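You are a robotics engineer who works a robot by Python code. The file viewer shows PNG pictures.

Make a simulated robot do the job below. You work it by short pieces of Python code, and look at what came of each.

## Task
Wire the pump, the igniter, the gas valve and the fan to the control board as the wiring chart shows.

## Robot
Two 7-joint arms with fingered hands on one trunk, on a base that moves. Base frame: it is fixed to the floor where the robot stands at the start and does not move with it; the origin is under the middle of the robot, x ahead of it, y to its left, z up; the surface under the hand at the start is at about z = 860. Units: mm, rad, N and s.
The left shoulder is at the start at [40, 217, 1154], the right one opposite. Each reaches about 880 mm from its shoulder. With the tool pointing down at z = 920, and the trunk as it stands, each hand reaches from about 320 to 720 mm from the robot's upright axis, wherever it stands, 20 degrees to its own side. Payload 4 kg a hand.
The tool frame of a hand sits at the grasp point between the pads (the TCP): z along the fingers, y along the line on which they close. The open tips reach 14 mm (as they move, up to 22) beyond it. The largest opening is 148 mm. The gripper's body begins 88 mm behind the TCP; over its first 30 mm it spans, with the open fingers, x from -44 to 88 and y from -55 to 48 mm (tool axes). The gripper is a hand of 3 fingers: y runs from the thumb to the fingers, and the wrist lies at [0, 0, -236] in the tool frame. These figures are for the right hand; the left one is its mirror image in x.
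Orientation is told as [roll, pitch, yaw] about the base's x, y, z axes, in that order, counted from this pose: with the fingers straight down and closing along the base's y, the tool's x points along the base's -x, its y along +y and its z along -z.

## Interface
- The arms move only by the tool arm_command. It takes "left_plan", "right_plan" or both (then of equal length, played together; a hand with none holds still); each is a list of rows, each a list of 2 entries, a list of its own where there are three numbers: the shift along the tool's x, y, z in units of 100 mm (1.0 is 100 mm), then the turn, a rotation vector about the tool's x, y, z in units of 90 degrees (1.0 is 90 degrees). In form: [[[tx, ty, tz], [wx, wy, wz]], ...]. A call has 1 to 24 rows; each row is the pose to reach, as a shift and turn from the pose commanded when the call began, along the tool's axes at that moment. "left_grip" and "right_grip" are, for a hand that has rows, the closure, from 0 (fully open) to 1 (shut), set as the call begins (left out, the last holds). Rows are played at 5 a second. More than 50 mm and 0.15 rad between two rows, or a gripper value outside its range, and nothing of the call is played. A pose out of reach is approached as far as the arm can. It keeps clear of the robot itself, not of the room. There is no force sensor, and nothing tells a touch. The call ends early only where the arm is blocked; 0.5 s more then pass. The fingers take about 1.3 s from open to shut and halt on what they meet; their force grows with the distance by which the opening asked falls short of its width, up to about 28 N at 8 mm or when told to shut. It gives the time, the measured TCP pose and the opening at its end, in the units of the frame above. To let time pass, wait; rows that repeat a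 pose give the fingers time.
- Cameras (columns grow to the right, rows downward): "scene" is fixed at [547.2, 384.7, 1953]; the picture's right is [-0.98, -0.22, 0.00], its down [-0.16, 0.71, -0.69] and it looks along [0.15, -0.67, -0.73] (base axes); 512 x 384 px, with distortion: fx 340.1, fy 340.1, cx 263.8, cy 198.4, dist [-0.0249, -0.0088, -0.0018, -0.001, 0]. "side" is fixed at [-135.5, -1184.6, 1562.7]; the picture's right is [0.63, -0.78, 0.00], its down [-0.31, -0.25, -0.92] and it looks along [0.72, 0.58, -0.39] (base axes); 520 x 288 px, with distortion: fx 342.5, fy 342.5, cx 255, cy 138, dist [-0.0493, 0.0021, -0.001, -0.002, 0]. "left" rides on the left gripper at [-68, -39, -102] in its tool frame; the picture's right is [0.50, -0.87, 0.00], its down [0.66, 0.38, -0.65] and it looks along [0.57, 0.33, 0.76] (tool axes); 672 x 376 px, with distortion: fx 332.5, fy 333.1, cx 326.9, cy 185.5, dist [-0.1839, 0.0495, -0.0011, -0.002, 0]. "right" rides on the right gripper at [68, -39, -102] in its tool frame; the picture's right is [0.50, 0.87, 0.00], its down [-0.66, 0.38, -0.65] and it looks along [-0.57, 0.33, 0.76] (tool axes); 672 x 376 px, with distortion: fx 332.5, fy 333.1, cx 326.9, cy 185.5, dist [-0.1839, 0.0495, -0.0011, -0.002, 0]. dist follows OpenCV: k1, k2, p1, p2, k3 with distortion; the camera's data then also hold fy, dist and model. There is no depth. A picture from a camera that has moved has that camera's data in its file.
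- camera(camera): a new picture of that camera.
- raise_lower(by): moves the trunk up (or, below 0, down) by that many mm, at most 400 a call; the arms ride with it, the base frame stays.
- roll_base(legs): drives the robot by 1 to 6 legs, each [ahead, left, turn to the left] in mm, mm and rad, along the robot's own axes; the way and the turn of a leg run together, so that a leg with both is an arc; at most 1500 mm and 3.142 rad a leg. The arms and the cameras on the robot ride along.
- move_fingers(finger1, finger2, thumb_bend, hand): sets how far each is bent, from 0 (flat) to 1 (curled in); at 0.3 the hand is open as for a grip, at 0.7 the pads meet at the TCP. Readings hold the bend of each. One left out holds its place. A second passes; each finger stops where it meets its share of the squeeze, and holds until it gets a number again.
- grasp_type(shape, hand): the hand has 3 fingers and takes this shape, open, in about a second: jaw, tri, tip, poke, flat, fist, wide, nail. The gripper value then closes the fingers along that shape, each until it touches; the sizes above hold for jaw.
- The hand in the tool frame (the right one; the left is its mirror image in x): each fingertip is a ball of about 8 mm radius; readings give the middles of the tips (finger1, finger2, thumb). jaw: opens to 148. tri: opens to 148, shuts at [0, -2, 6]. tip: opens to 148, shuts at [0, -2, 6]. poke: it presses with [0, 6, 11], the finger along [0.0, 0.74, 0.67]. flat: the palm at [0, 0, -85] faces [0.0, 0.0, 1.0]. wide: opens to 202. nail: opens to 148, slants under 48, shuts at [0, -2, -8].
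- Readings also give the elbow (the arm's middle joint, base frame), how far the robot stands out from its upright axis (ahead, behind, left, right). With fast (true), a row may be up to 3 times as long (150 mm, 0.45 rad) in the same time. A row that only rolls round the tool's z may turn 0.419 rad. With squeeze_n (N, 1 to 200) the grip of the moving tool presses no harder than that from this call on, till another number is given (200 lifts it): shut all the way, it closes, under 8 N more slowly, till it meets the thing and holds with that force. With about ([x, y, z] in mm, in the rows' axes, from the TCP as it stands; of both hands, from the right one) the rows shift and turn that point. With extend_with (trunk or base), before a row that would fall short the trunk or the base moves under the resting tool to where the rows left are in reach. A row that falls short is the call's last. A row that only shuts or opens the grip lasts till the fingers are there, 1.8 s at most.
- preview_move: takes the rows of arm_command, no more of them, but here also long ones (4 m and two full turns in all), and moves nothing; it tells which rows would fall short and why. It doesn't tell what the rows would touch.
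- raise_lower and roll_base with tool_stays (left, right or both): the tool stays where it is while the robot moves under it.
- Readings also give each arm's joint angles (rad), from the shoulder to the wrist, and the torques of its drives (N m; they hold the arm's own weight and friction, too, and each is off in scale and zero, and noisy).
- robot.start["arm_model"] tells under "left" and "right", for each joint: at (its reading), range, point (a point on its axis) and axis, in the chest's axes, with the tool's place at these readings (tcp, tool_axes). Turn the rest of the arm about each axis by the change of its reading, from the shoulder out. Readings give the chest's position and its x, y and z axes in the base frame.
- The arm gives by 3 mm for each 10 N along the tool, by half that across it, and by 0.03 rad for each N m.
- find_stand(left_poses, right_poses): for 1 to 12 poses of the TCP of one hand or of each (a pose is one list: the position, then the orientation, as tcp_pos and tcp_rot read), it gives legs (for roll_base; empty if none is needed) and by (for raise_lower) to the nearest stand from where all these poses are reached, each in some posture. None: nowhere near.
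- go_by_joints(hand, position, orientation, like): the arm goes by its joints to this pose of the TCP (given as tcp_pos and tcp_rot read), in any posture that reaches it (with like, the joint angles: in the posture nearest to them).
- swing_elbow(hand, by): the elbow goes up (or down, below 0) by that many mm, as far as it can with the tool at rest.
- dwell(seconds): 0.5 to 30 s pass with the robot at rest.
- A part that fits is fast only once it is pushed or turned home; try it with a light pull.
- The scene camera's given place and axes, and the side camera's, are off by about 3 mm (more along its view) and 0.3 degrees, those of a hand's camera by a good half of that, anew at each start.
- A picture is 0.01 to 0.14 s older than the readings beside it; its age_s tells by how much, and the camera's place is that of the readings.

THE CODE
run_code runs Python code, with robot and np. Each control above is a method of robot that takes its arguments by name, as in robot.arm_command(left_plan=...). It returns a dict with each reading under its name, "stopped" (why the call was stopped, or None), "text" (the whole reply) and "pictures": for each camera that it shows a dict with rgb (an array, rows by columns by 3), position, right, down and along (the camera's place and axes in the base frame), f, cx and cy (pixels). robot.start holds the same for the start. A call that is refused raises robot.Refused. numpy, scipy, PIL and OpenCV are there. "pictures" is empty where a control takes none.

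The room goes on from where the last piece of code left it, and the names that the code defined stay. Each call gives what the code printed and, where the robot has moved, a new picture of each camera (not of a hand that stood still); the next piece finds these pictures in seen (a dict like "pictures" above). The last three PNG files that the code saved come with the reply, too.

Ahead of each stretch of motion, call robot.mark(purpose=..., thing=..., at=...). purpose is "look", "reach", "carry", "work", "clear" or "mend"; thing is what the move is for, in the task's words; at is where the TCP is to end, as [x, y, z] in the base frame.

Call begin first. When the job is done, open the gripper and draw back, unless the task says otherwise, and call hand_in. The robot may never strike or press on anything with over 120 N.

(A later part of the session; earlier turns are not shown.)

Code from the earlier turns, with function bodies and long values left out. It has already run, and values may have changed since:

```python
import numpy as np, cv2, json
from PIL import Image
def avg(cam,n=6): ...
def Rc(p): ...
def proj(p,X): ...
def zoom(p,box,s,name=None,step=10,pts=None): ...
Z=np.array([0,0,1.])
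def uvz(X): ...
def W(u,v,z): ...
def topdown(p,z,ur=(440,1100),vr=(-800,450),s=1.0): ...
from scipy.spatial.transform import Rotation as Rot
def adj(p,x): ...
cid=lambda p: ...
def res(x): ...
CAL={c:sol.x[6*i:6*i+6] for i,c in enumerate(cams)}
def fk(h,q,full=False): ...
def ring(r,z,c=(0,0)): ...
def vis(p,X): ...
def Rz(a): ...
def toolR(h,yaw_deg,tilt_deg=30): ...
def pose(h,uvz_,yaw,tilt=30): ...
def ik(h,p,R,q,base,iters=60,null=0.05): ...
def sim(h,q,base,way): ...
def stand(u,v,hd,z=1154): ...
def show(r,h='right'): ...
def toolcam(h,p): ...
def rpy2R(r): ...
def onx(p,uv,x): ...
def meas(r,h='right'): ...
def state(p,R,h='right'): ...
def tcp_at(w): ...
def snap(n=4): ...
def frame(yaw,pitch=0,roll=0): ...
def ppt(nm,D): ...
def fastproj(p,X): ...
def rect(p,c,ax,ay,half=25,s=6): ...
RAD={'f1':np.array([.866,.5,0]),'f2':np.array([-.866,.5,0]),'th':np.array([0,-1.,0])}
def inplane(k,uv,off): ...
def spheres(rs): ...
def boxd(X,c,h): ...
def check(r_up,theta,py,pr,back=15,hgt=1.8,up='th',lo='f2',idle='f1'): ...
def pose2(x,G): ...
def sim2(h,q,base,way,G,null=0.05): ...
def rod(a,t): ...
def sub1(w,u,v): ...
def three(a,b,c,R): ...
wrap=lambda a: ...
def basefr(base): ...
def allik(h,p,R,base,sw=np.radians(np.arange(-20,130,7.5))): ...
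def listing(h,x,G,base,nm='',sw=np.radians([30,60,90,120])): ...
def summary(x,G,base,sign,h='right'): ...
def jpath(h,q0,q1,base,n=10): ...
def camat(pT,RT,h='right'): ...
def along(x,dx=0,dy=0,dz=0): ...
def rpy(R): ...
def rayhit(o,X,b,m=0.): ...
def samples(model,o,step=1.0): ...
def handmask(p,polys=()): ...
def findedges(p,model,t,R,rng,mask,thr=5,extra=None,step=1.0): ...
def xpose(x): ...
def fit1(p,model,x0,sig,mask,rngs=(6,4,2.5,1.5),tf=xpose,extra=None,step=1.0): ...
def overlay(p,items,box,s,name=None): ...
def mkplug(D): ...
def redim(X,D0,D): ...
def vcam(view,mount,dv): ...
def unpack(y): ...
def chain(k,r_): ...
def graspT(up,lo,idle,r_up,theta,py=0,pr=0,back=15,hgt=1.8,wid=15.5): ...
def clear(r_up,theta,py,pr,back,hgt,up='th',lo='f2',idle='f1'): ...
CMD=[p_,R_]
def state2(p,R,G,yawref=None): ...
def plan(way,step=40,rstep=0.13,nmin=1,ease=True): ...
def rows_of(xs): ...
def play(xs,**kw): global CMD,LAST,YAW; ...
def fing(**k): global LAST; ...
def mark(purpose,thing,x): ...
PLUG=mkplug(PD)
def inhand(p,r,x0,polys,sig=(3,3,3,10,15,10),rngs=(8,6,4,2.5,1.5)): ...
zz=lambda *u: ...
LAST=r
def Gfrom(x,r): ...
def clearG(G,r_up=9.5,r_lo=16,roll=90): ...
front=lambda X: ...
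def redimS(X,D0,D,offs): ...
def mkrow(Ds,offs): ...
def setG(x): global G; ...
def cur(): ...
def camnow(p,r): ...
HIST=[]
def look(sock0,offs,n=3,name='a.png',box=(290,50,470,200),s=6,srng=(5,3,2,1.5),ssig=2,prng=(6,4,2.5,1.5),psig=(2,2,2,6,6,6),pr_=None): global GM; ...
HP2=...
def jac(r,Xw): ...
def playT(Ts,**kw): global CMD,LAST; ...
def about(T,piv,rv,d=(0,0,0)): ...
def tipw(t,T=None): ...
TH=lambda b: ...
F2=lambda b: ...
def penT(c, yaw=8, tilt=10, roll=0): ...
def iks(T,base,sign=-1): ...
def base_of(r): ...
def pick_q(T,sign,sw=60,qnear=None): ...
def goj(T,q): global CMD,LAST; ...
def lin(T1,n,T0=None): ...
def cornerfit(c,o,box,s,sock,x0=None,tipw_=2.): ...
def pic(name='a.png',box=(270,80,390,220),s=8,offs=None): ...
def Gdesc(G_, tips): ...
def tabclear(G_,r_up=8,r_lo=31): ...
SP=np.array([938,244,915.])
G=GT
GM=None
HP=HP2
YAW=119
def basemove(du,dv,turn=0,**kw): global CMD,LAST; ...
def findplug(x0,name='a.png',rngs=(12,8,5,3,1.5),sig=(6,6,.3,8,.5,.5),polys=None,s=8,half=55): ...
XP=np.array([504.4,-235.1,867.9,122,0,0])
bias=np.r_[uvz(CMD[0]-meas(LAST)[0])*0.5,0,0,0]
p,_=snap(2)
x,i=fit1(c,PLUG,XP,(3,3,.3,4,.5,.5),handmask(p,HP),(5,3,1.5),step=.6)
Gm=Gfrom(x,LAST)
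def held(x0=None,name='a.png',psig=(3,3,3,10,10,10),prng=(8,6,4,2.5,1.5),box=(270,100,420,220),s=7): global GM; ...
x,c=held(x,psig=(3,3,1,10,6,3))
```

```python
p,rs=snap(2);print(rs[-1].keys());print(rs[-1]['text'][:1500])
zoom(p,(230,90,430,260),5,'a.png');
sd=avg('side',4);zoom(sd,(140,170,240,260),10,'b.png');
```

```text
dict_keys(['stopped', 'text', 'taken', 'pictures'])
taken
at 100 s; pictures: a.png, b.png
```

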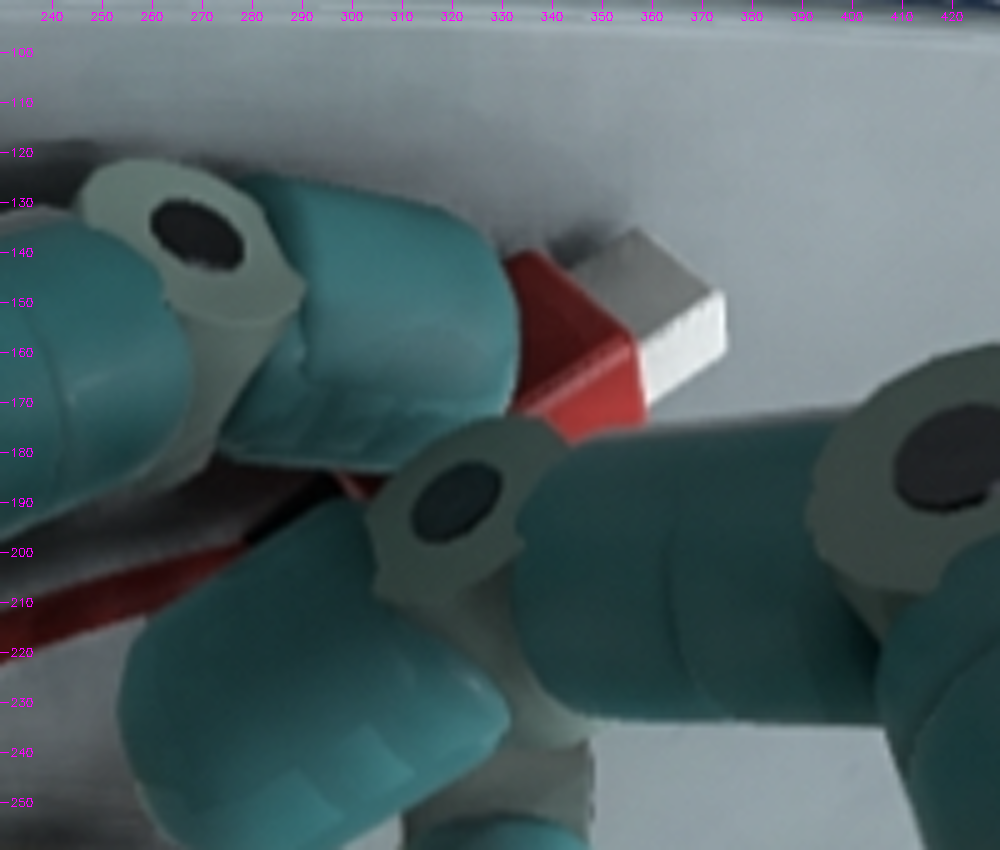

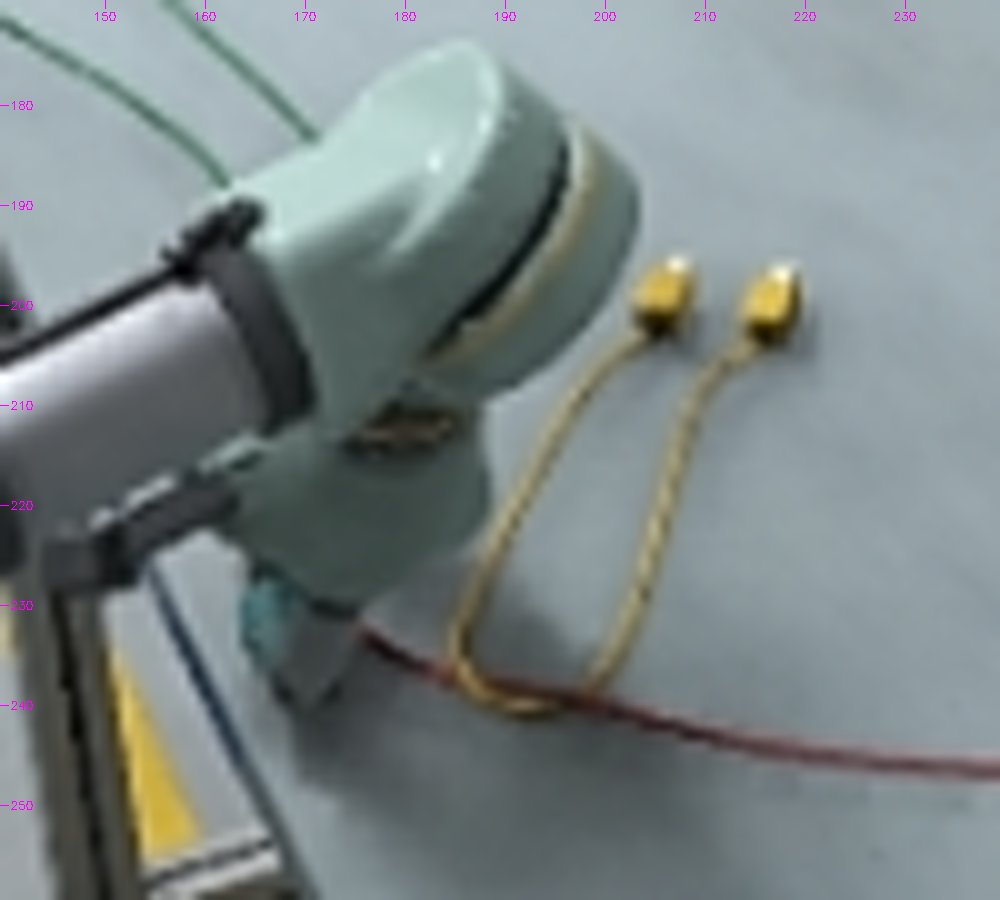

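```python
def rd(s=0.5):
    global LAST
    LAST=robot.dwell(seconds=s);print('bend',LAST['right_bend'],'tips',LAST['right_fingertips'],'gap',np.linalg.norm(np.subtract(*LAST['right_fingertips'][1:])).round(1),'t',LAST['time_s']);return LAST
rd();GM=None
x,c=held(np.array([503,-231,868,122,0,0]),psig=(3,3,1,10,6,3))
```

```text
bend [0.92, 0.59, 0.78] tips [[-17.1, -8.6, -30.4], [-23.8, 15.6, 8.4], [-0.7, 2.1, -9.2]] gap 32.0 t 100.4
plug [ 504.91 -227.88  868.8    97.24  -33.44    1.92] 43 0.59 z [ 0.53  0.53 -0.66] th 38.7 f2 [ -9.6 -17.6 -10. ] thumb [-23.4  -4.8  15.8]
at 100 s; pictures: scene, right, side, a.png
```

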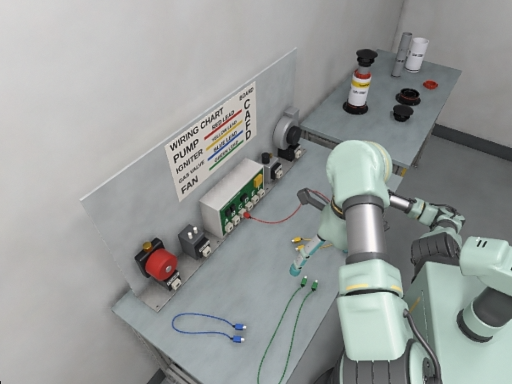

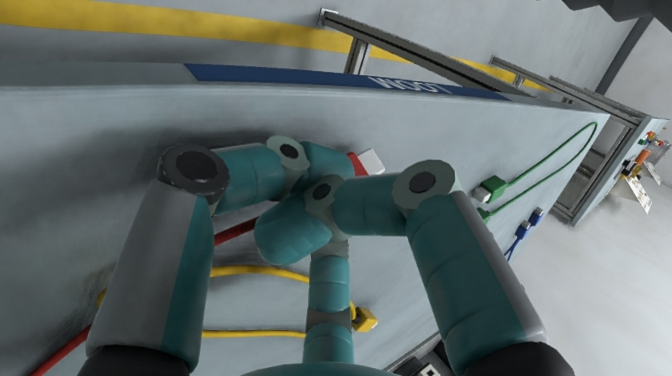

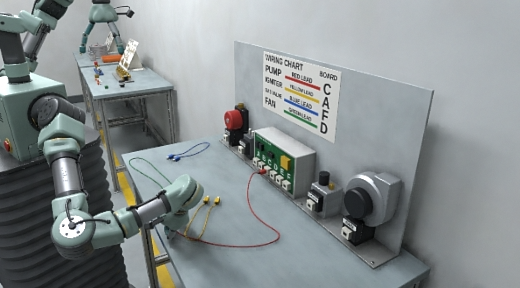

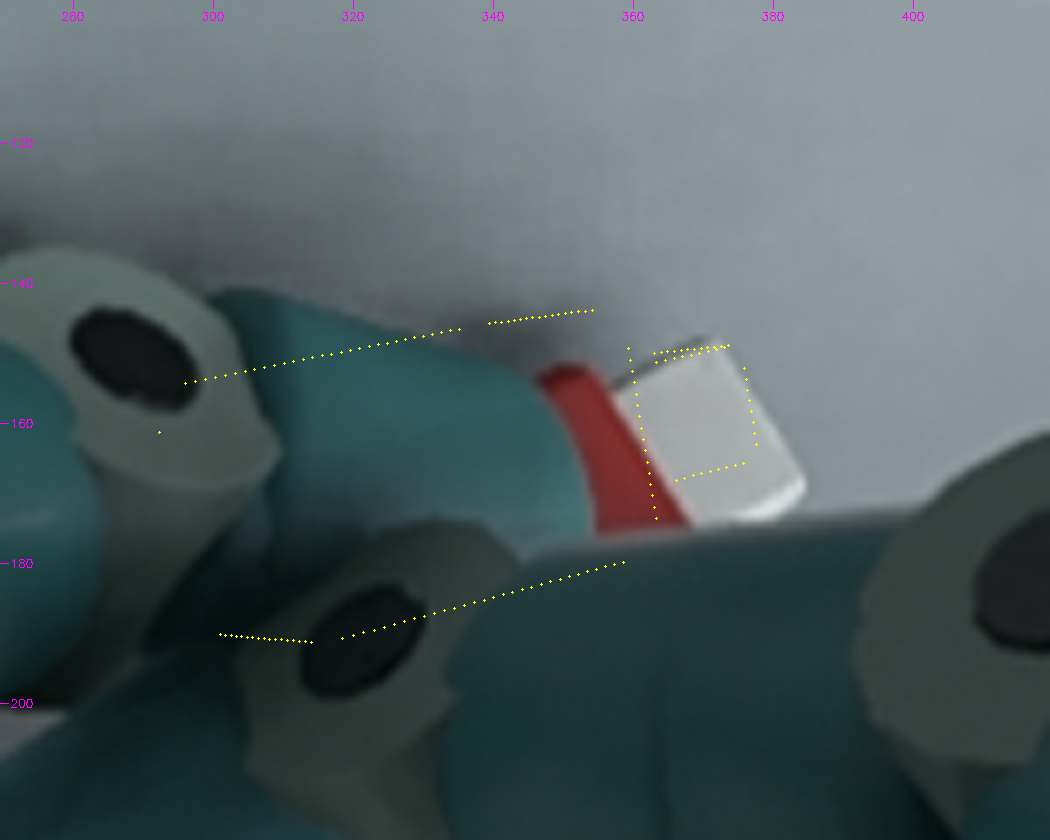

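```python
robot.mark(purpose='mend',thing='red lead, pump end',at=CMD[0].round(1).tolist())
fing(finger2=0.55,thumb_bend=0.61)
rd()
p,rs=snap(2);zoom(p,(230,90,430,260),5,'a.png');
```

```text
bend [0.92, 0.55, 0.57] tips [[-16.2, -9.0, -30.2], [-30.4, 19.0, 7.9], [0.4, -20.9, -6.9]] None
bend [0.92, 0.55, 0.57] tips [[-16.2, -9.0, -30.2], [-30.4, 19.0, 7.9], [-0.5, -18.5, -7.8]] gap 50.5 t 102.4
at 102 s; pictures: scene, side, a.png
```

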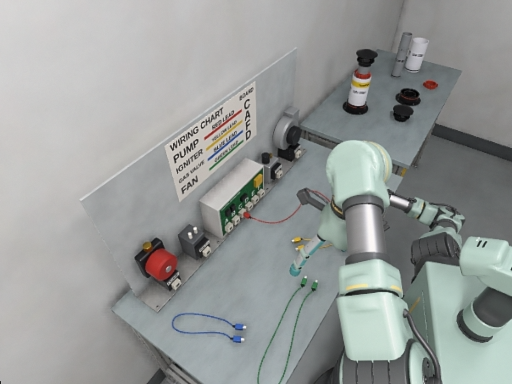

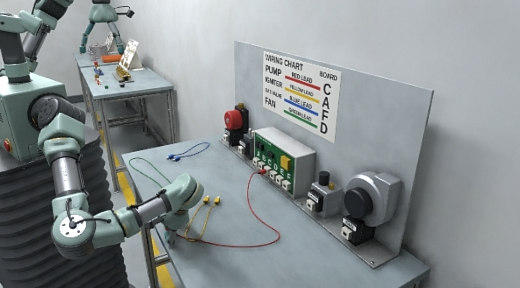

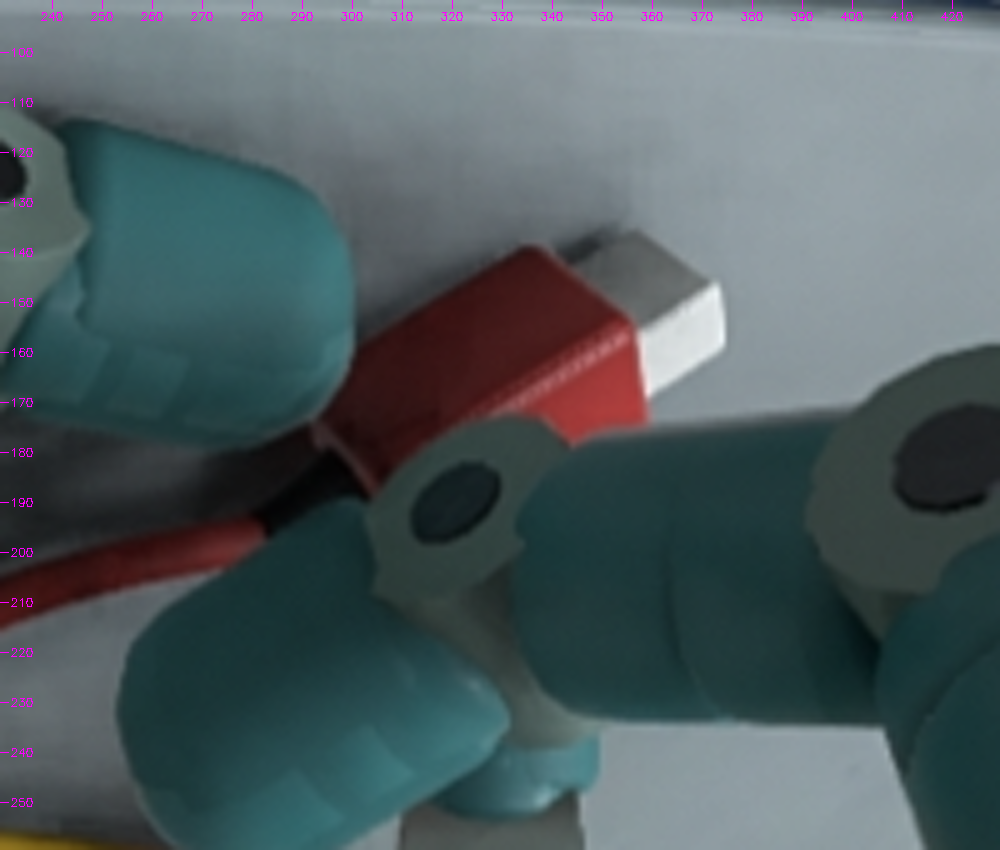

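```python
def chain2(k,r_):
    B=np.array([36.,-92]);a=np.radians(np.interp(r_,[8,23.9,27.8,82],[-62,-52,-49,8]))
    T=np.array([r_,6.]);D_=T-21.5*np.array([np.sin(a),np.cos(a)]);d=np.linalg.norm(D_-B);ex=(D_-B)/d
    x=(56**2-33.5**2+d*d)/(2*d);y=np.sqrt(max(56**2-x*x,0));K=B+x*ex+y*np.array([ex[1],-ex[0]]);pts=np.array([B,K,D_,T])
    return pts[:,:1]*RAD[k]+pts[:,1:]*Z
def spheres2(rs):
    out=[]
    for k in RAD:
        c=chain2(k,rs[k])
        for i,(ra,rb) in enumerate([(11,10),(9.5,8.5),(8.5,8)]):
            for t in np.linspace(0,1,7): out.append((k+str(i),c[i]*(1-t)+c[i+1]*t,ra*(1-t)+rb*t))
        out.append(('palm',RAD[k]*33-100*Z,16));out.append(('palm',RAD[k]*20-110*Z,24))
    out+=[('palm',-120*Z,34),('ring',-160*Z,38),('wrist',-236*Z,58),('cam',np.array([72,-41,-108.]),20)]
    return np.array([s[0] for s in out]),np.array([s[1] for s in out]),np.array([s[2] for s in out])
def triG(theta,py=6,pr=0,back=20,hgt=1.5,r=17.8):
    e=RAD['f1'];th=np.radians(theta);f=np.cos(th)*e+np.sin(th)*Z;upv=np.sin(th)*e-np.cos(th)*Z
    R=Rot.from_euler('xz',np.radians([-pr,-py])).as_matrix()@np.array([f,np.cross(upv,f),upv])
    return np.array([-back,0,hgt])-R@(-r/2*e+6*Z),R
def clr(G_,rp=22,rs=dict(th=17,f2=17,f1=9),pick=True):
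    o={}
    def mn(d,nm): return '%.1f %s'%(d.min(),nm[d.argmin()])
    if pick:
        nm,X,ra=spheres2(dict(th=rp,f2=rp,f1=rp));Y=G_[0]+X@G_[1].T;bd=lambda c,h:np.linalg.norm(np.maximum(abs(Y-c)-h,0),axis=1)-ra
        o['tab']=mn(Y[:,2]+7.9-ra,nm)
        for sg,w in((1,'twL'),(-1,'twR')): o[w]=mn(np.minimum(bd([-12.6,40*sg,0],[12.6,7.7,7.8]),bd([-30,40*sg,0],[4,3,3])),nm)
        o['own']=mn(bd([-12.6,0,0],[12.6,7.7,7.8]),nm)
    nm,X,ra=spheres2(rs);Y=(G_[0]+X@G_[1].T)@rod([1,0,0],np.pi/2).T;bd=lambda c,h:np.linalg.norm(np.maximum(abs(Y-c)-h,0),axis=1)-ra
    o['TAB']=mn(Y[:,2]+54.5-ra,nm);o['WR']=round(float((Y[:,2]+54.5-ra)[nm=='wrist'][0]));o['OWNH']=mn(bd([9.5,0,0],[9.5,15,12.5]),nm);o['HOUS']=mn(np.min([bd([9.5,44*i,0],[9.5,15,12.5]) for i in(-3,-2,-1,1)],0),nm);o['BRD']=mn(18-Y[:,0]-ra,nm)
    o['P88']=mn(np.minimum(bd([-12.6,-88,0],[12.6,7.8,7.7]),bd([-33,-88,0],[8,3,3])),nm)
    print(o)
print(chain2('th',17).round(1))
for th in (45,50,55,60):
    g=triG(th);print(th,'z',g[1][:,2],'f1 tip at r=9',g[0]+g[1]@(RAD['f1']*9+6*Z),'th',g[0]+g[1]@(RAD['th']*17.8+6*Z));clr(g)
G3=triG(52);b0=base_of(LAST)
print('pick',summary(XP,G3,b0,-1));print('ins-',summary(np.r_[SP,0,90,0],G3,b0,-1));print('ins+',summary(np.r_[SP,0,90,0],G3,b0,1))
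for nm_,vv in(('A',-50),('I',85)): print(nm_,summary([938,vv,915,0,90],G3,b0,-1))
```

```text
[[  0.  -36.  -92. ]
 [  0.  -47.1 -37.1]
 [  0.  -34.9  -5.9]
 [  0.  -17.    6. ]]
45 z [ 0.7  -0.07 -0.71] f1 tip at r=9 [-7.41 -1.32 14.16] th [-18.39  15.33   1.5 ]
{'tab': '-0.1 th2', 'twL': '-7.0 th1', 'twR': '-0.6 f21', 'own': '3.1 f22', 'TAB': '8.2 f20', 'WR': 14, 'OWNH': '-1.2 f12', 'HOUS': '-7.1 f11', 'BRD': '10.9 f11', 'P88': '-9.2 f10'}
50 z [ 0.76 -0.08 -0.64] f1 tip at r=9 [-8.56 -1.2  15.21] th [-18.39  15.33   1.5 ]
{'tab': '-0.2 th2', 'twL': '-7.0 th1', 'twR': '-0.5 f21', 'own': '3.1 f22', 'TAB': '8.4 f20', 'WR': 15, 'OWNH': '0.6 f12', 'HOUS': '-4.2 f11', 'BRD': '13.8 f11', 'P88': '-6.3 f10'}
55 z [ 0.81 -0.09 -0.57] f1 tip at r=9 [-9.79 -1.07 16.16] th [-18.39  15.33   1.5 ]
{'tab': '-0.5 th1', 'twL': '-7.0 th1', 'twR': '-0.6 f21', 'own': '3.1 f22', 'TAB': '8.5 f20', 'WR': 17, 'OWNH': '1.9 f12', 'HOUS': '-1.1 f11', 'BRD': '16.9 f11', 'P88': '0.3 f10'}
60 z [ 0.86 -0.09 -0.5 ] f1 tip at r=9 [-11.1   -0.94  17.  ] th [-18.39  15.33   1.5 ]
{'tab': '-1.9 th1', 'twL': '-7.0 th1', 'twR': '-0.7 f21', 'own': '3.1 f22', 'TAB': '8.6 f20', 'WR': 18, 'OWNH': '3.3 f12', 'HOUS': '2.1 f11', 'BRD': '20.1 f11', 'P88': '4.8 f10'}
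pick 75:2.8,-2.3,0.0 z1061 | 90:2.8,-2.0,-0.3 z1107 | 105:2.8,-1.8,-0.5 z1153 q4=1.53
ins- 15:1.0,-0.3,2.0 z938 | 30:0.5,-0.1,2.7 z951 | 45:-0.6,-0.2,-2.2 z970 | 60:-0.9,-0.3,-1.7 z996 | 75:-0.9,-0.5,-1.4 z1026 | 90:-0.8,-0.6,-1.1 z1059 | 105:-0.7,-0.8,-0.9 z1091 | 120:-0.6,-0.9,-0.7 z1121 q4=1.15
ins+ 15:-2.3,0.3,-1.3 z938 | 30:-2.7,0.1,-0.5 z951 | 45:2.4,0.2,0.8 z970 | 60:2.1,0.3,1.3 z996 | 75:2.0,0.5,1.5 z1026 | 90:2.0,0.6,1.7 z1059 | 105:2.0,0.8,1.8 z1091 | 120:2.1,0.9,1.9 z1121 q4=1.15
A 15:1.8,-0.9,1.6 z930 | 30:2.0,-0.7,1.5 z943 | 45:2.2,-0.5,1.4 z964 | 60:2.6,-0.4,1.0 z991 | 90:-2.3,-0.4,0.0 z1058 | 105:-1.8,-0.6,-0.2 z1092 | 120:-1.5,-0.8,-0.2 z1124 q4=1.23
I 15:1.5,-0.6,1.7 z920 | 30:1.6,-0.4,1.8 z934 | 45:1.7,-0.2,1.7 z957 | 60:-2.4,-0.0,-0.3 z986 | 75:-1.5,-0.2,-0.9 z1020 | 90:-1.3,-0.4,-0.9 z1056 | 105:-1.1,-0.6,-0.7 z1093 | 120:-1.0,-0.8,-0.6 z1127 q4=1.31
at 102 s; pictures: none, as the robot has not moved
```

```python
p,_=snap(2);c=camnow(p,LAST);HP3=[[(200,115),(285,115),(303,150),(295,178),(200,200)]]+HP2[1:]
x,i=fit1(c,PLUG,[503.5,-232,867.9,122,0,0],(3,3,.3,5,.5,.5),handmask(p,HP3),(6,4,3,1.5),step=.6);print(x,i['n'],i['rms'])
XP=np.r_[x[:2],867.9,x[3],0,0]
# re-anchor my record of the commanded pose on the reading
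print('cmd-meas',uvz(CMD[0]-meas(LAST)[0]));CMD[0]=meas(LAST)[0]-W(0,1.0,0)
G3=triG(52)
Th=pose2(along(XP,-30,0,28),G3)
robot.mark(purpose='mend',thing='red lead, pump end',at=Th[0].round(1).tolist())
T1=(CMD[0]+W(4,-7,16),CMD[1]);T2=lin(Th,3)[0];T2=(CMD[0]+W(8,-14,32),T2[1])
playT([T1,T2])
playT(lin(Th,3),right_grip=0.80)
G=G3;GM=None;YAW=XP[3];print(LAST['right_joint angles'],state2(*meas(LAST),G,YAW),cur())
```

```text
[ 504.88 -231.32  867.83  119.05   -0.76   -0.64] 113 0.32
cmd-meas [-1.66 -1.76 -0.7 ]
Traceback (most recent call last):
  File "code91", line 10, in <module>
    playT([T1,T2])
    ~~~~~^^^^^^^^^
  File "code53", line 5, in playT
    r=robot.arm_command(right_plan=rows,**kw);LAST=r
Refused: row 2 steps farther than a row can; nothing moved
at 102 s; pictures: scene, side
```

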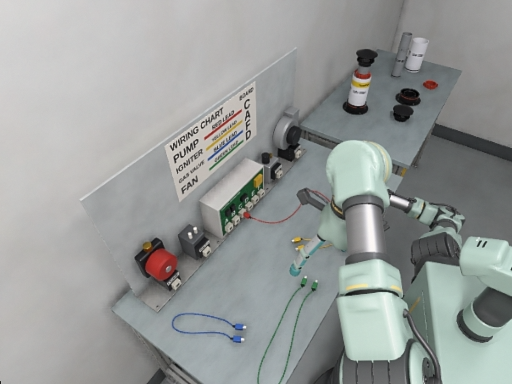

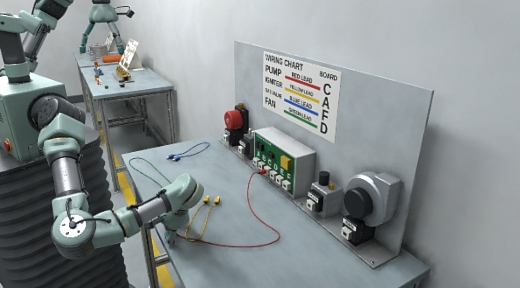

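```python
L=lin(Th,6)
T1=(CMD[0]+W(4,-7,16),L[0][1]);T2=(CMD[0]+W(8,-14,32),L[1][1])
playT([T1,T2])
playT(lin(Th,4),right_grip=0.80)
G=G3;GM=None;YAW=XP[3];print(LAST['right_joint angles'],state2(*meas(LAST),G,YAW),cur())
```

```text
cmd-meas [-1.46 -2.06  0.7 ] tips [[-16.2, -9.0, -30.2], [-29.9, 18.5, 5.6], [-0.5, -18.5, -7.8]] tau [-1.7, 13.42, 5.11, 2.36, 0.56, 0.12, 0.1] t 103.3
cmd-meas [ 0.09 -0.95  1.31] tips [[18.8, 11.0, 6.4], [-19.9, 11.1, 6.0], [0.7, -36.9, 6.1]] tau [-0.08, 14.39, 5.12, 1.84, 0.52, 0.09, 0.12] t 104.8
[-0.798, 1.138, 0.646, 1.501, 2.843, -2.105, -0.194] [ 519.43 -256.55  894.59  118.98   -0.3     0.  ] [ 519.45 -257.54  895.9   119.05   -0.     -0.  ]
at 105 s; pictures: scene, right, side
```

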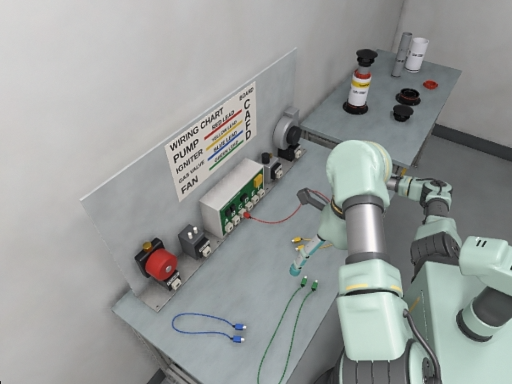

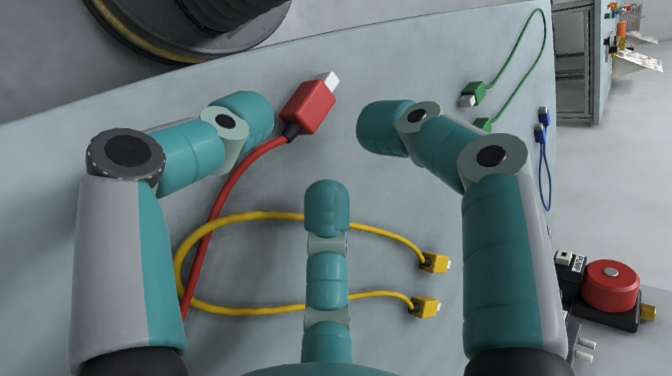

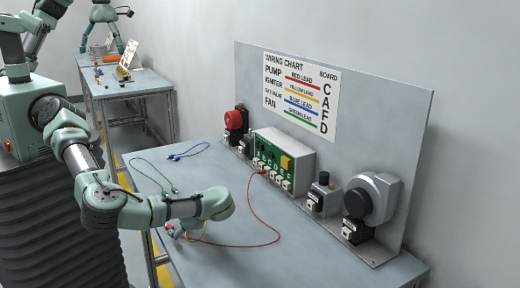

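```python
rd();print(state2(*meas(LAST),G,YAW),cur())
x,c=findplug(XP,polys=[])
Image.fromarray(cv2.resize(c['rgb'],None,fx=2,fy=2,interpolation=cv2.INTER_CUBIC)).save('b.png')
```

```text
bend [0.62, 0.62, 0.62] tips [[18.8, 11.0, 6.4], [-19.9, 11.1, 6.0], [0.2, -23.1, 5.8]] gap 39.7 t 105.5
[ 519.42 -256.82  894.53  119.06   -0.33   -0.18] [ 519.45 -257.54  895.9   119.05   -0.     -0.  ]
plug [ 505.8  -231.11  868.01  118.76   -0.24   -0.3 ] 153 0.17
at 106 s; pictures: scene, right, side, a.png, b.png
```

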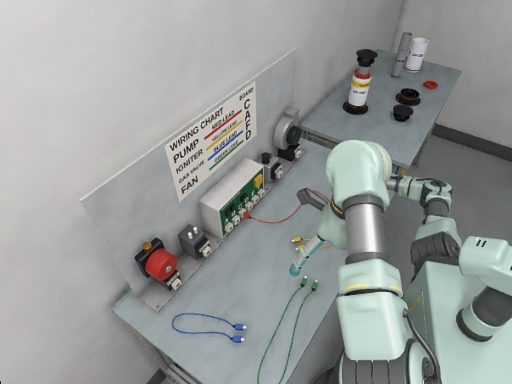

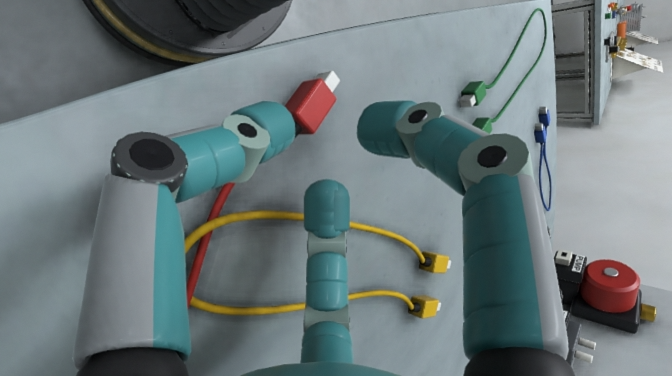

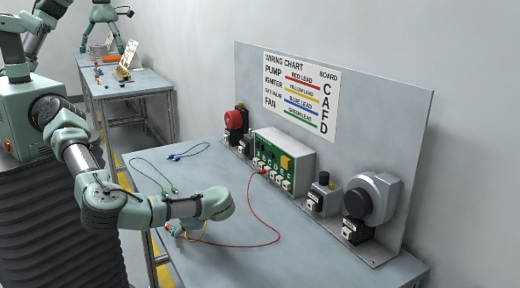

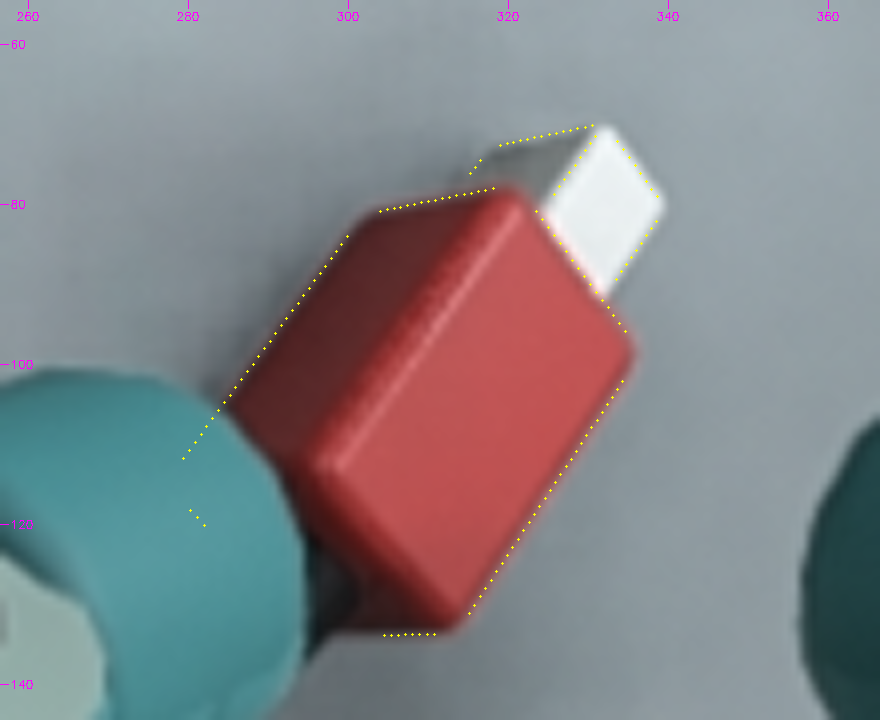

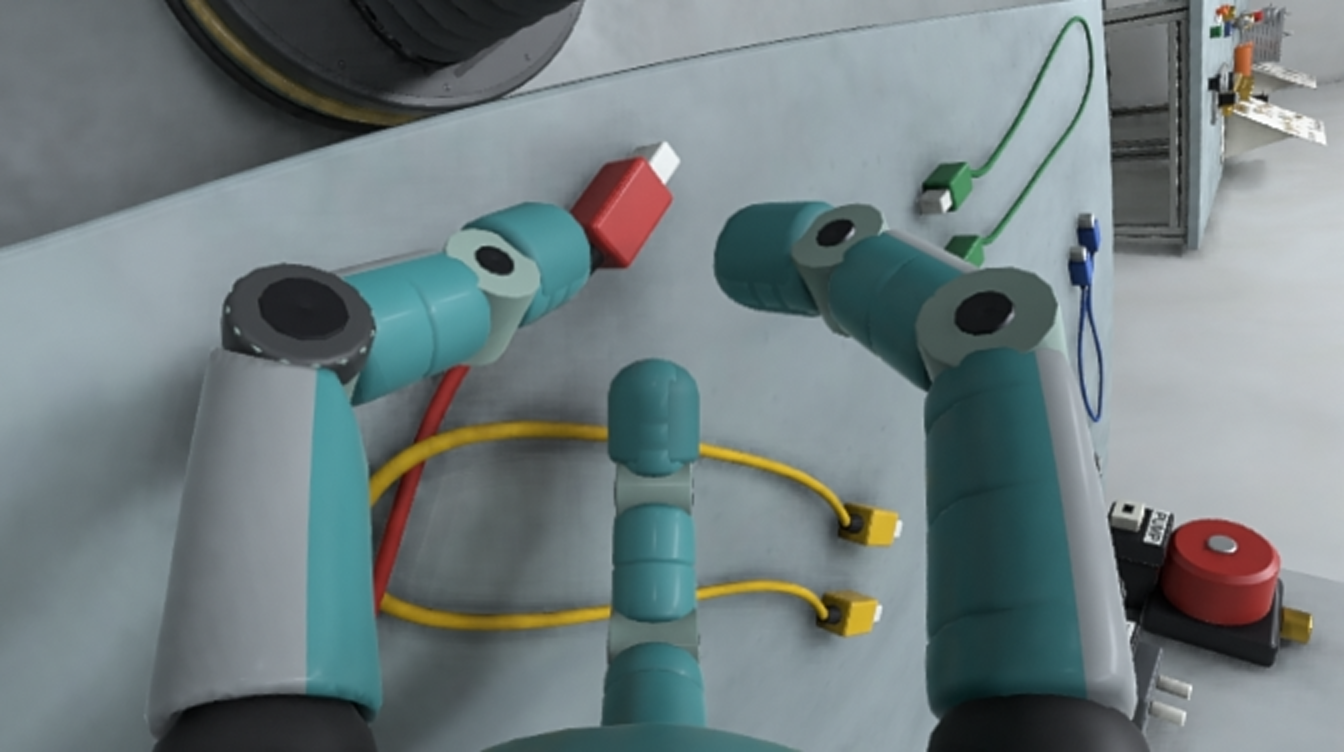

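```python
XP=np.array([505.7,-231.1,867.9,118.8,0,0])
mark('reach','red lead, pump end',XP)
bias=np.r_[0,-0.9,1.1+1.0,0,0,0]
play(plan([along(XP,-9,0,7)+bias,XP+bias],step=20))
p,_=snap(2);c=camnow(p,LAST);x,i=fit1(c,PLUG,XP,(3,3,.3,4,.5,.5),handmask(p,[]),(5,3,1.5),step=.6);print(x,i['n'],i['rms'])
GM=Gfrom(x,LAST);print([(GM[0]+GM[1]@np.array(f)).round(1) for f in LAST['right_fingertips']])
overlay(c,[(PLUG,xpose(x),(255,255,0))],(240,60,440,240),5,'a.png');
```

```text
cmd [ 505.7 -232.   870.   118.8    0.     0. ] meas [ 504.77 -230.18  868.69  118.74   -0.09   -0.01] 
  q [-0.731, 1.054, 0.583, 1.578, 2.731, -2.051, -0.176] elbow [ 310. -417. 1095.] tips [[20.6, 11.4, 6.6], [-19.1, 11.8, 5.8], [0.0, -20.9, 5.0]] t 106.5
[ 506.22 -228.95  867.78  118.67   -0.72    0.05] 136 0.39
[array([ 0. , -0.2, 27.6]), array([-23.6, -17.7,   1. ]), array([-20.2,  20. ,   2. ])]
at 107 s; pictures: scene, right, side, a.png
```

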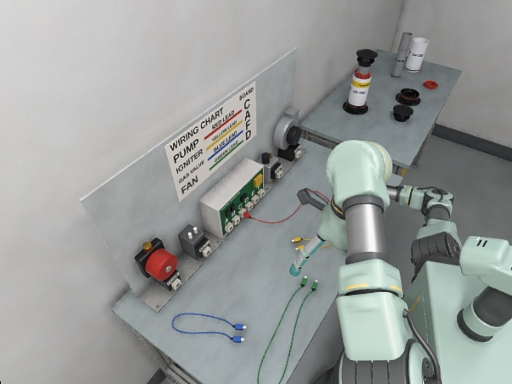

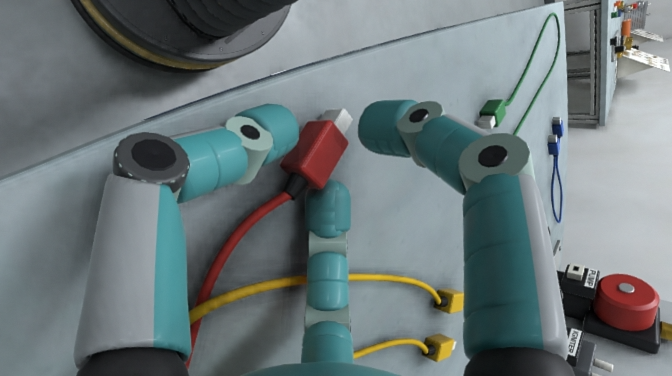

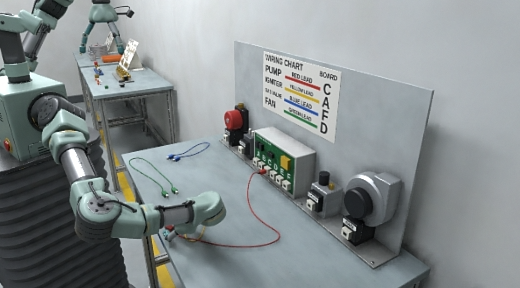

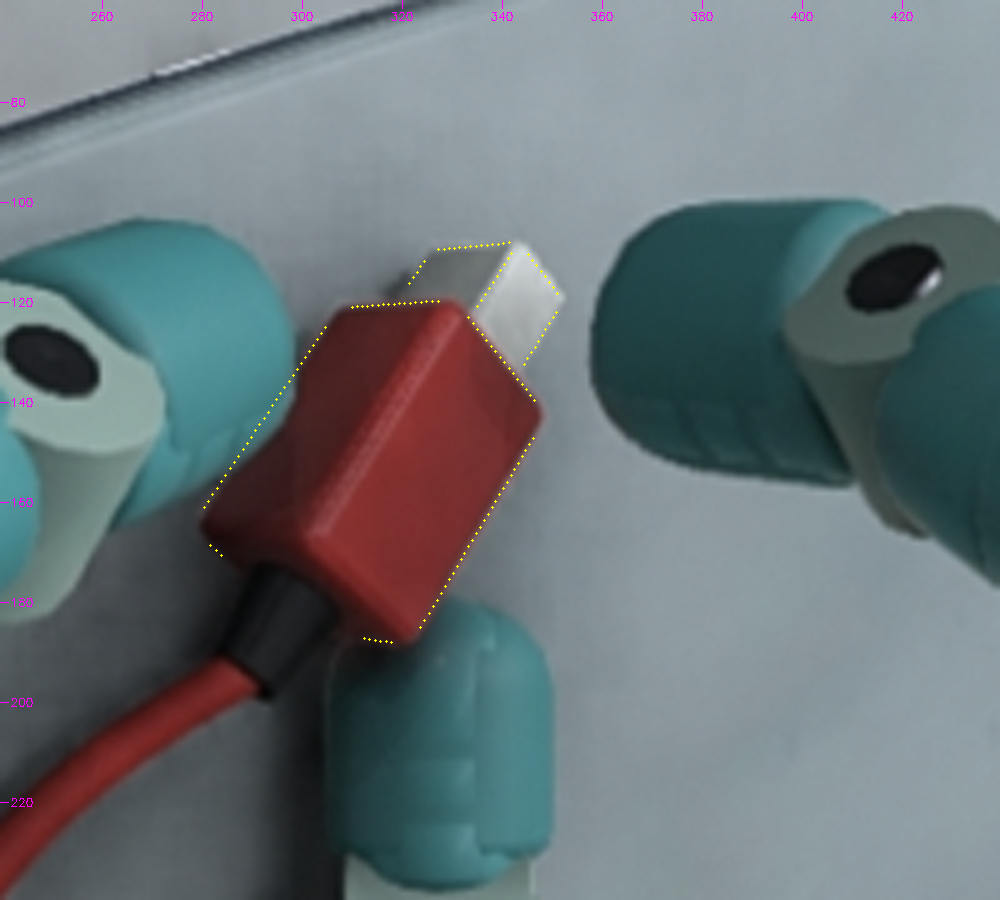

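```python
xc=along(cur(),1.5,-1.0,0)
play([xc,xc,xc],right_grip=1.0,squeeze_n=14)
rd()
def tipsin(G_,r=None): return [(G_[0]+G_[1]@np.array(f)).round(1) for f in (LAST if r is None else r)['right_fingertips']]
def held(x0=None,name='a.png',psig=(3,3,3,8,8,8),prng=(8,6,4,2.5,1.5),box=(250,80,410,220),s=7):
    global GM
    p,_=snap(2);c=camnow(p,LAST);x0=state2(*meas(LAST),GM if GM is not None else G,YAW) if x0 is None else x0
    x,i=fit1(c,PLUG,x0,psig,handmask(p,HP),prng,step=.6);GM=Gfrom(x,LAST)
    print('plug',x,i['n'],i['rms'],'handz',GM[1][:,2],'tips',*tipsin(GM))
    overlay(c,[(PLUG,xpose(x),(255,255,0))],box,s,name);HIST.append((p,LAST,x,None));return x,c
HP=[];GM=None
x,c=held()
```

```text
cmd [ 505.85 -230.2   870.    118.8     0.     -0.  ] meas [ 505.21 -227.61  868.02  118.6    -0.13    0.09] 
  q [-0.728, 1.052, 0.576, 1.585, 2.728, -2.046, -0.175] elbow [ 310. -419. 1097.] tips [[7.4, 5.0, 7.8], [-15.2, 9.5, 6.1], [0.5, -17.4, 6.1]] t 107.8
bend [0.71, 0.67, 0.65] tips [[4.3, 3.2, 4.4], [-12.5, 7.7, 5.4], [0.4, -16.7, 5.2]] gap 27.6 t 108.3
plug [ 505.33 -229.83  869.96  117.59   -3.07   -2.58] 60 0.32 handz [ 0.81 -0.04 -0.58] tips [-10.9  -2.5  13.2] [-18.2 -13.6   1.9] [-16.6  13.9   2.7]
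at 108 s; pictures: scene, right, side, a.png
```

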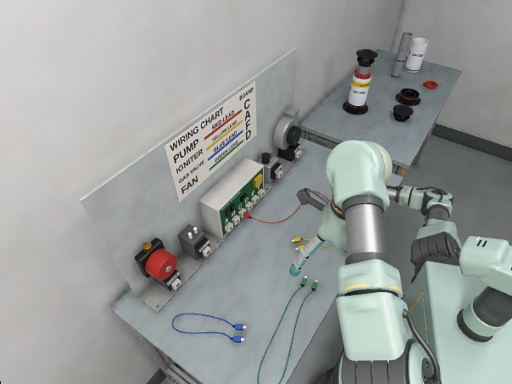

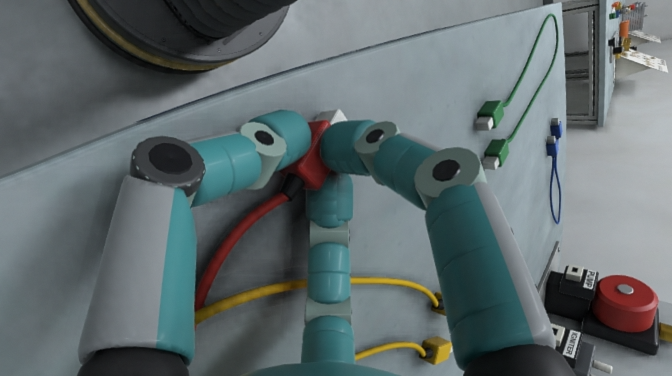

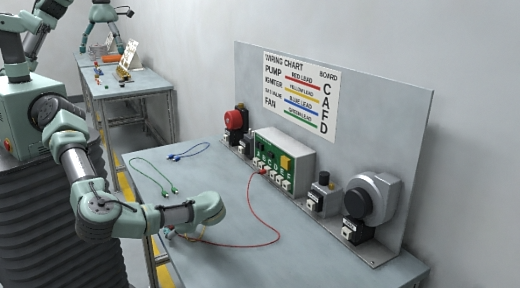

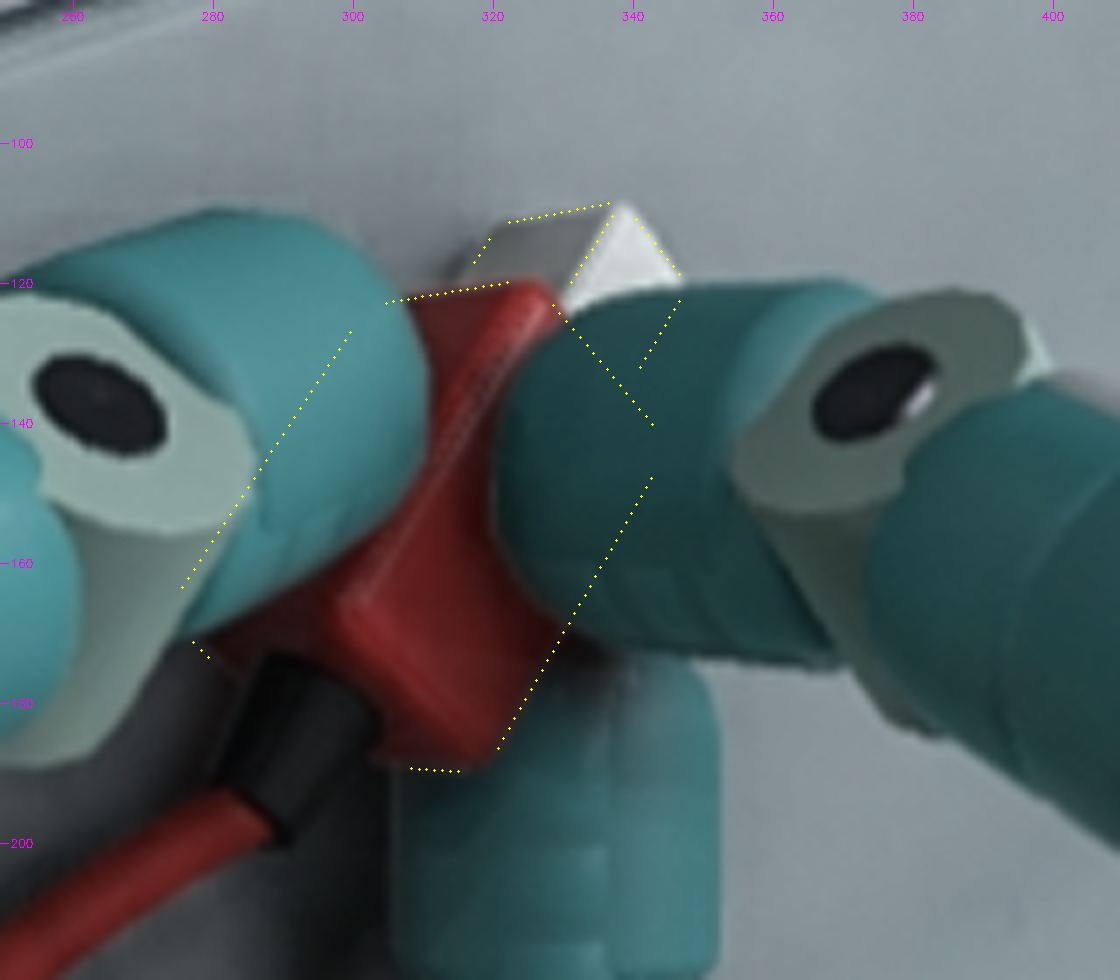

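```python
setG(x+np.r_[uvz(CMD[0]-meas(LAST)[0]),0,0,0]);b0=base_of(LAST)
way=[[503,-218,892,116,0,0],[540,-150,915,88,8,0],[630,-80,935,58,35,0],[730,20,955,35,65,0]]
for w in way+[[800,130,955,15,85,0],[880,244,925,0,90,0]]:
    print(w,'\n  -',summary(w,G,b0,-1),'\n  +',summary(w,G,b0,1))
T4=pose2(way[-1],G);q4=pick_q(T4,-1,50)[1]
Tp=pose2([875,244,925,0,90,0],G);qp=pick_q(Tp,1,75,q4)[1];print(q4,qp);jpath('right',q4,qp,b0,8)
```

```text
[503, -218, 892, 116, 0, 0] 
  - 75:2.8,-2.3,0.1 z1066 | 90:2.8,-2.0,-0.1 z1115 | 105:2.8,-1.8,-0.4 z1164 q4=1.61 
  + 60:-2.4,2.7,1.4 z1021 | 75:-2.0,2.3,1.6 z1066 | 90:-1.7,2.0,1.7 z1115 | 105:-1.4,1.8,1.7 z1164 q4=1.61
[540, -150, 915, 88, 8, 0] 
  - 45:2.7,-2.3,0.9 z968 | 60:2.5,-2.0,0.6 z1013 | 75:2.5,-1.7,0.4 z1066 | 90:2.6,-1.4,0.2 z1122 q4=1.92 
  + 45:-2.2,2.3,2.3 z968 | 60:-1.9,2.0,2.5 z1013 | 75:-1.6,1.7,2.5 z1066 | 90:-1.4,1.4,2.5 z1122 | 120:-0.8,1.0,2.2 z1231 q4=1.92
[630, -80, 935, 58, 35, 0] 
  - 15:2.6,-2.6,1.9 z908 | 30:2.4,-2.1,1.6 z930 | 45:2.3,-1.8,1.4 z965 | 60:2.3,-1.5,1.2 z1010 | 75:2.3,-1.2,1.0 z1063 | 90:2.4,-1.0,0.8 z1120 | 105:2.7,-0.8,0.5 z1176 q4=1.95 
  + 15:-2.7,2.6,2.9 z908 | 45:-2.0,1.8,-2.9 z965 | 60:-1.7,1.5,-2.8 z1010 | 75:-1.5,1.2,-2.8 z1063 | 90:-1.2,1.0,-2.9 z1120 | 120:-0.4,0.6,2.9 z1229 q4=1.95
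[730, 20, 955, 35, 65, 0] 
  - 15:2.0,-1.7,1.9 z901 | 30:2.0,-1.4,1.8 z921 | 45:2.0,-1.2,1.7 z954 | 60:2.0,-0.9,1.6 z996 | 75:2.2,-0.6,1.4 z1045 | 90:2.6,-0.4,1.0 z1098 | 120:-2.2,-0.5,-0.3 z1200 q4=1.87 
  + 15:-2.3,1.7,-2.3 z901 | 30:-2.0,1.4,-2.1 z921 | 45:-1.8,1.2,-2.0 z954 | 60:-1.6,0.9,-2.0 z996 | 75:-1.3,0.6,-2.1 z1045 | 90:-0.8,0.4,-2.4 z1098 | 120:0.7,0.5,2.6 z1200 q4=1.87
[800, 130, 955, 15, 85, 0] 
  - 15:1.4,-0.9,2.1 z888 | 30:1.3,-0.6,2.1 z907 | 45:1.2,-0.4,2.3 z936 | 60:0.6,-0.2,2.9 z975 | 75:-0.7,-0.2,-1.9 z1020 | 90:-1.0,-0.4,-1.4 z1068 | 105:-1.0,-0.7,-1.1 z1116 | 120:-0.9,-0.9,-0.9 z1161 q4=1.83 
  + 15:-2.2,0.9,-1.6 z888 | 30:-2.1,0.6,-1.3 z907 | 45:-2.2,0.4,-1.0 z936 | 60:-2.6,0.2,-0.4 z975 | 75:2.4,0.2,1.1 z1020 | 90:1.9,0.4,1.6 z1068 | 105:1.8,0.7,1.7 z1116 | 120:1.7,0.9,1.8 z1161 q4=1.83
[880, 244, 925, 0, 90, 0] 
  - 15:0.3,-0.3,2.7 z908 | 30:-0.3,-0.3,-2.7 z923 | 45:-0.7,-0.4,-2.1 z947 | 60:-0.7,-0.6,-1.7 z978 | 75:-0.7,-0.7,-1.4 z1014 | 90:-0.6,-0.9,-1.2 z1053 | 105:-0.5,-1.1,-1.0 z1092 | 120:-0.4,-1.2,-0.8 z1128 q4=1.43 
  + 30:2.7,0.3,0.3 z923 | 45:2.3,0.4,0.9 z947 | 60:2.1,0.6,1.1 z978 | 75:2.1,0.7,1.3 z1014 | 90:2.0,0.9,1.4 z1053 | 105:2.1,1.1,1.6 z1092 | 120:2.1,1.2,1.7 z1128 q4=1.43
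[-0.06  0.7   0.21  1.87  1.98 -1.11  1.72] [ 0.82  0.56 -1.34  1.45  2.06  0.79  1.32]
  tcp [722.   1. 959.] wrist [ 635. -208. 1024.] elbow [ 379. -300.  961.]
  tcp [742.  56. 971.] wrist [ 651. -159. 1004.] elbow [ 404. -280.  956.]
  tcp [761. 105. 979.] wrist [ 662. -109.  989.] elbow [ 430. -260.  955.]
  tcp [779. 148. 981.] wrist [669. -61. 976.] elbow [ 455. -239.  958.]
  tcp [795. 184. 976.] wrist [671. -16. 966.] elbow [ 479. -219.  964.]
  tcp [809. 213. 965.] wrist [670.  23. 957.] elbow [ 502. -200.  973.]
  tcp [824. 232. 951.] wrist [667.  55. 948.] elbow [ 525. -182.  986.]
  tcp [839. 239. 936.] wrist [666.  80. 940.] elbow [ 545. -165. 1002.]
  tcp [858. 233. 924.] wrist [666.  95. 932.] elbow [ 565. -149. 1020.]
at 108 s; pictures: none, as the robot has not moved
```

```python
mark('carry','red lead, pump end',[938,244,915,0,90,0])
xs=plan(way,step=40,rstep=0.13);print(len(xs))
play(xs)
x,c=held()
sc=avg('scene',3);Image.fromarray(topdown(adj(sc,CAL['scene']),865,(440,1060),(-600,420),1.2)).save('b.png')
```

```text
18
cmd [730.  20. 955.  35.  65.   0.] meas [728.55  23.05 954.12  34.98  64.85   0.11] 
  q [-0.075, 1.1, -0.183, 1.906, 2.244, -0.525, 1.332] elbow [ 411. -374. 1060.] tips [[2.7, 0.8, 2.7], [-12.5, 7.7, 5.4], [-0.5, -15.7, 4.9]] t 112.5
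plug [721.5   17.61 960.09  22.21  63.77   0.81] 50 0.58 handz [ 0.68  0.04 -0.74] tips [-2.3 -6.7  9.8] [ -7.8 -19.6   0.3] [-8.8  6.6  1.6]
at 113 s; pictures: scene, right, side, a.png, b.png
```

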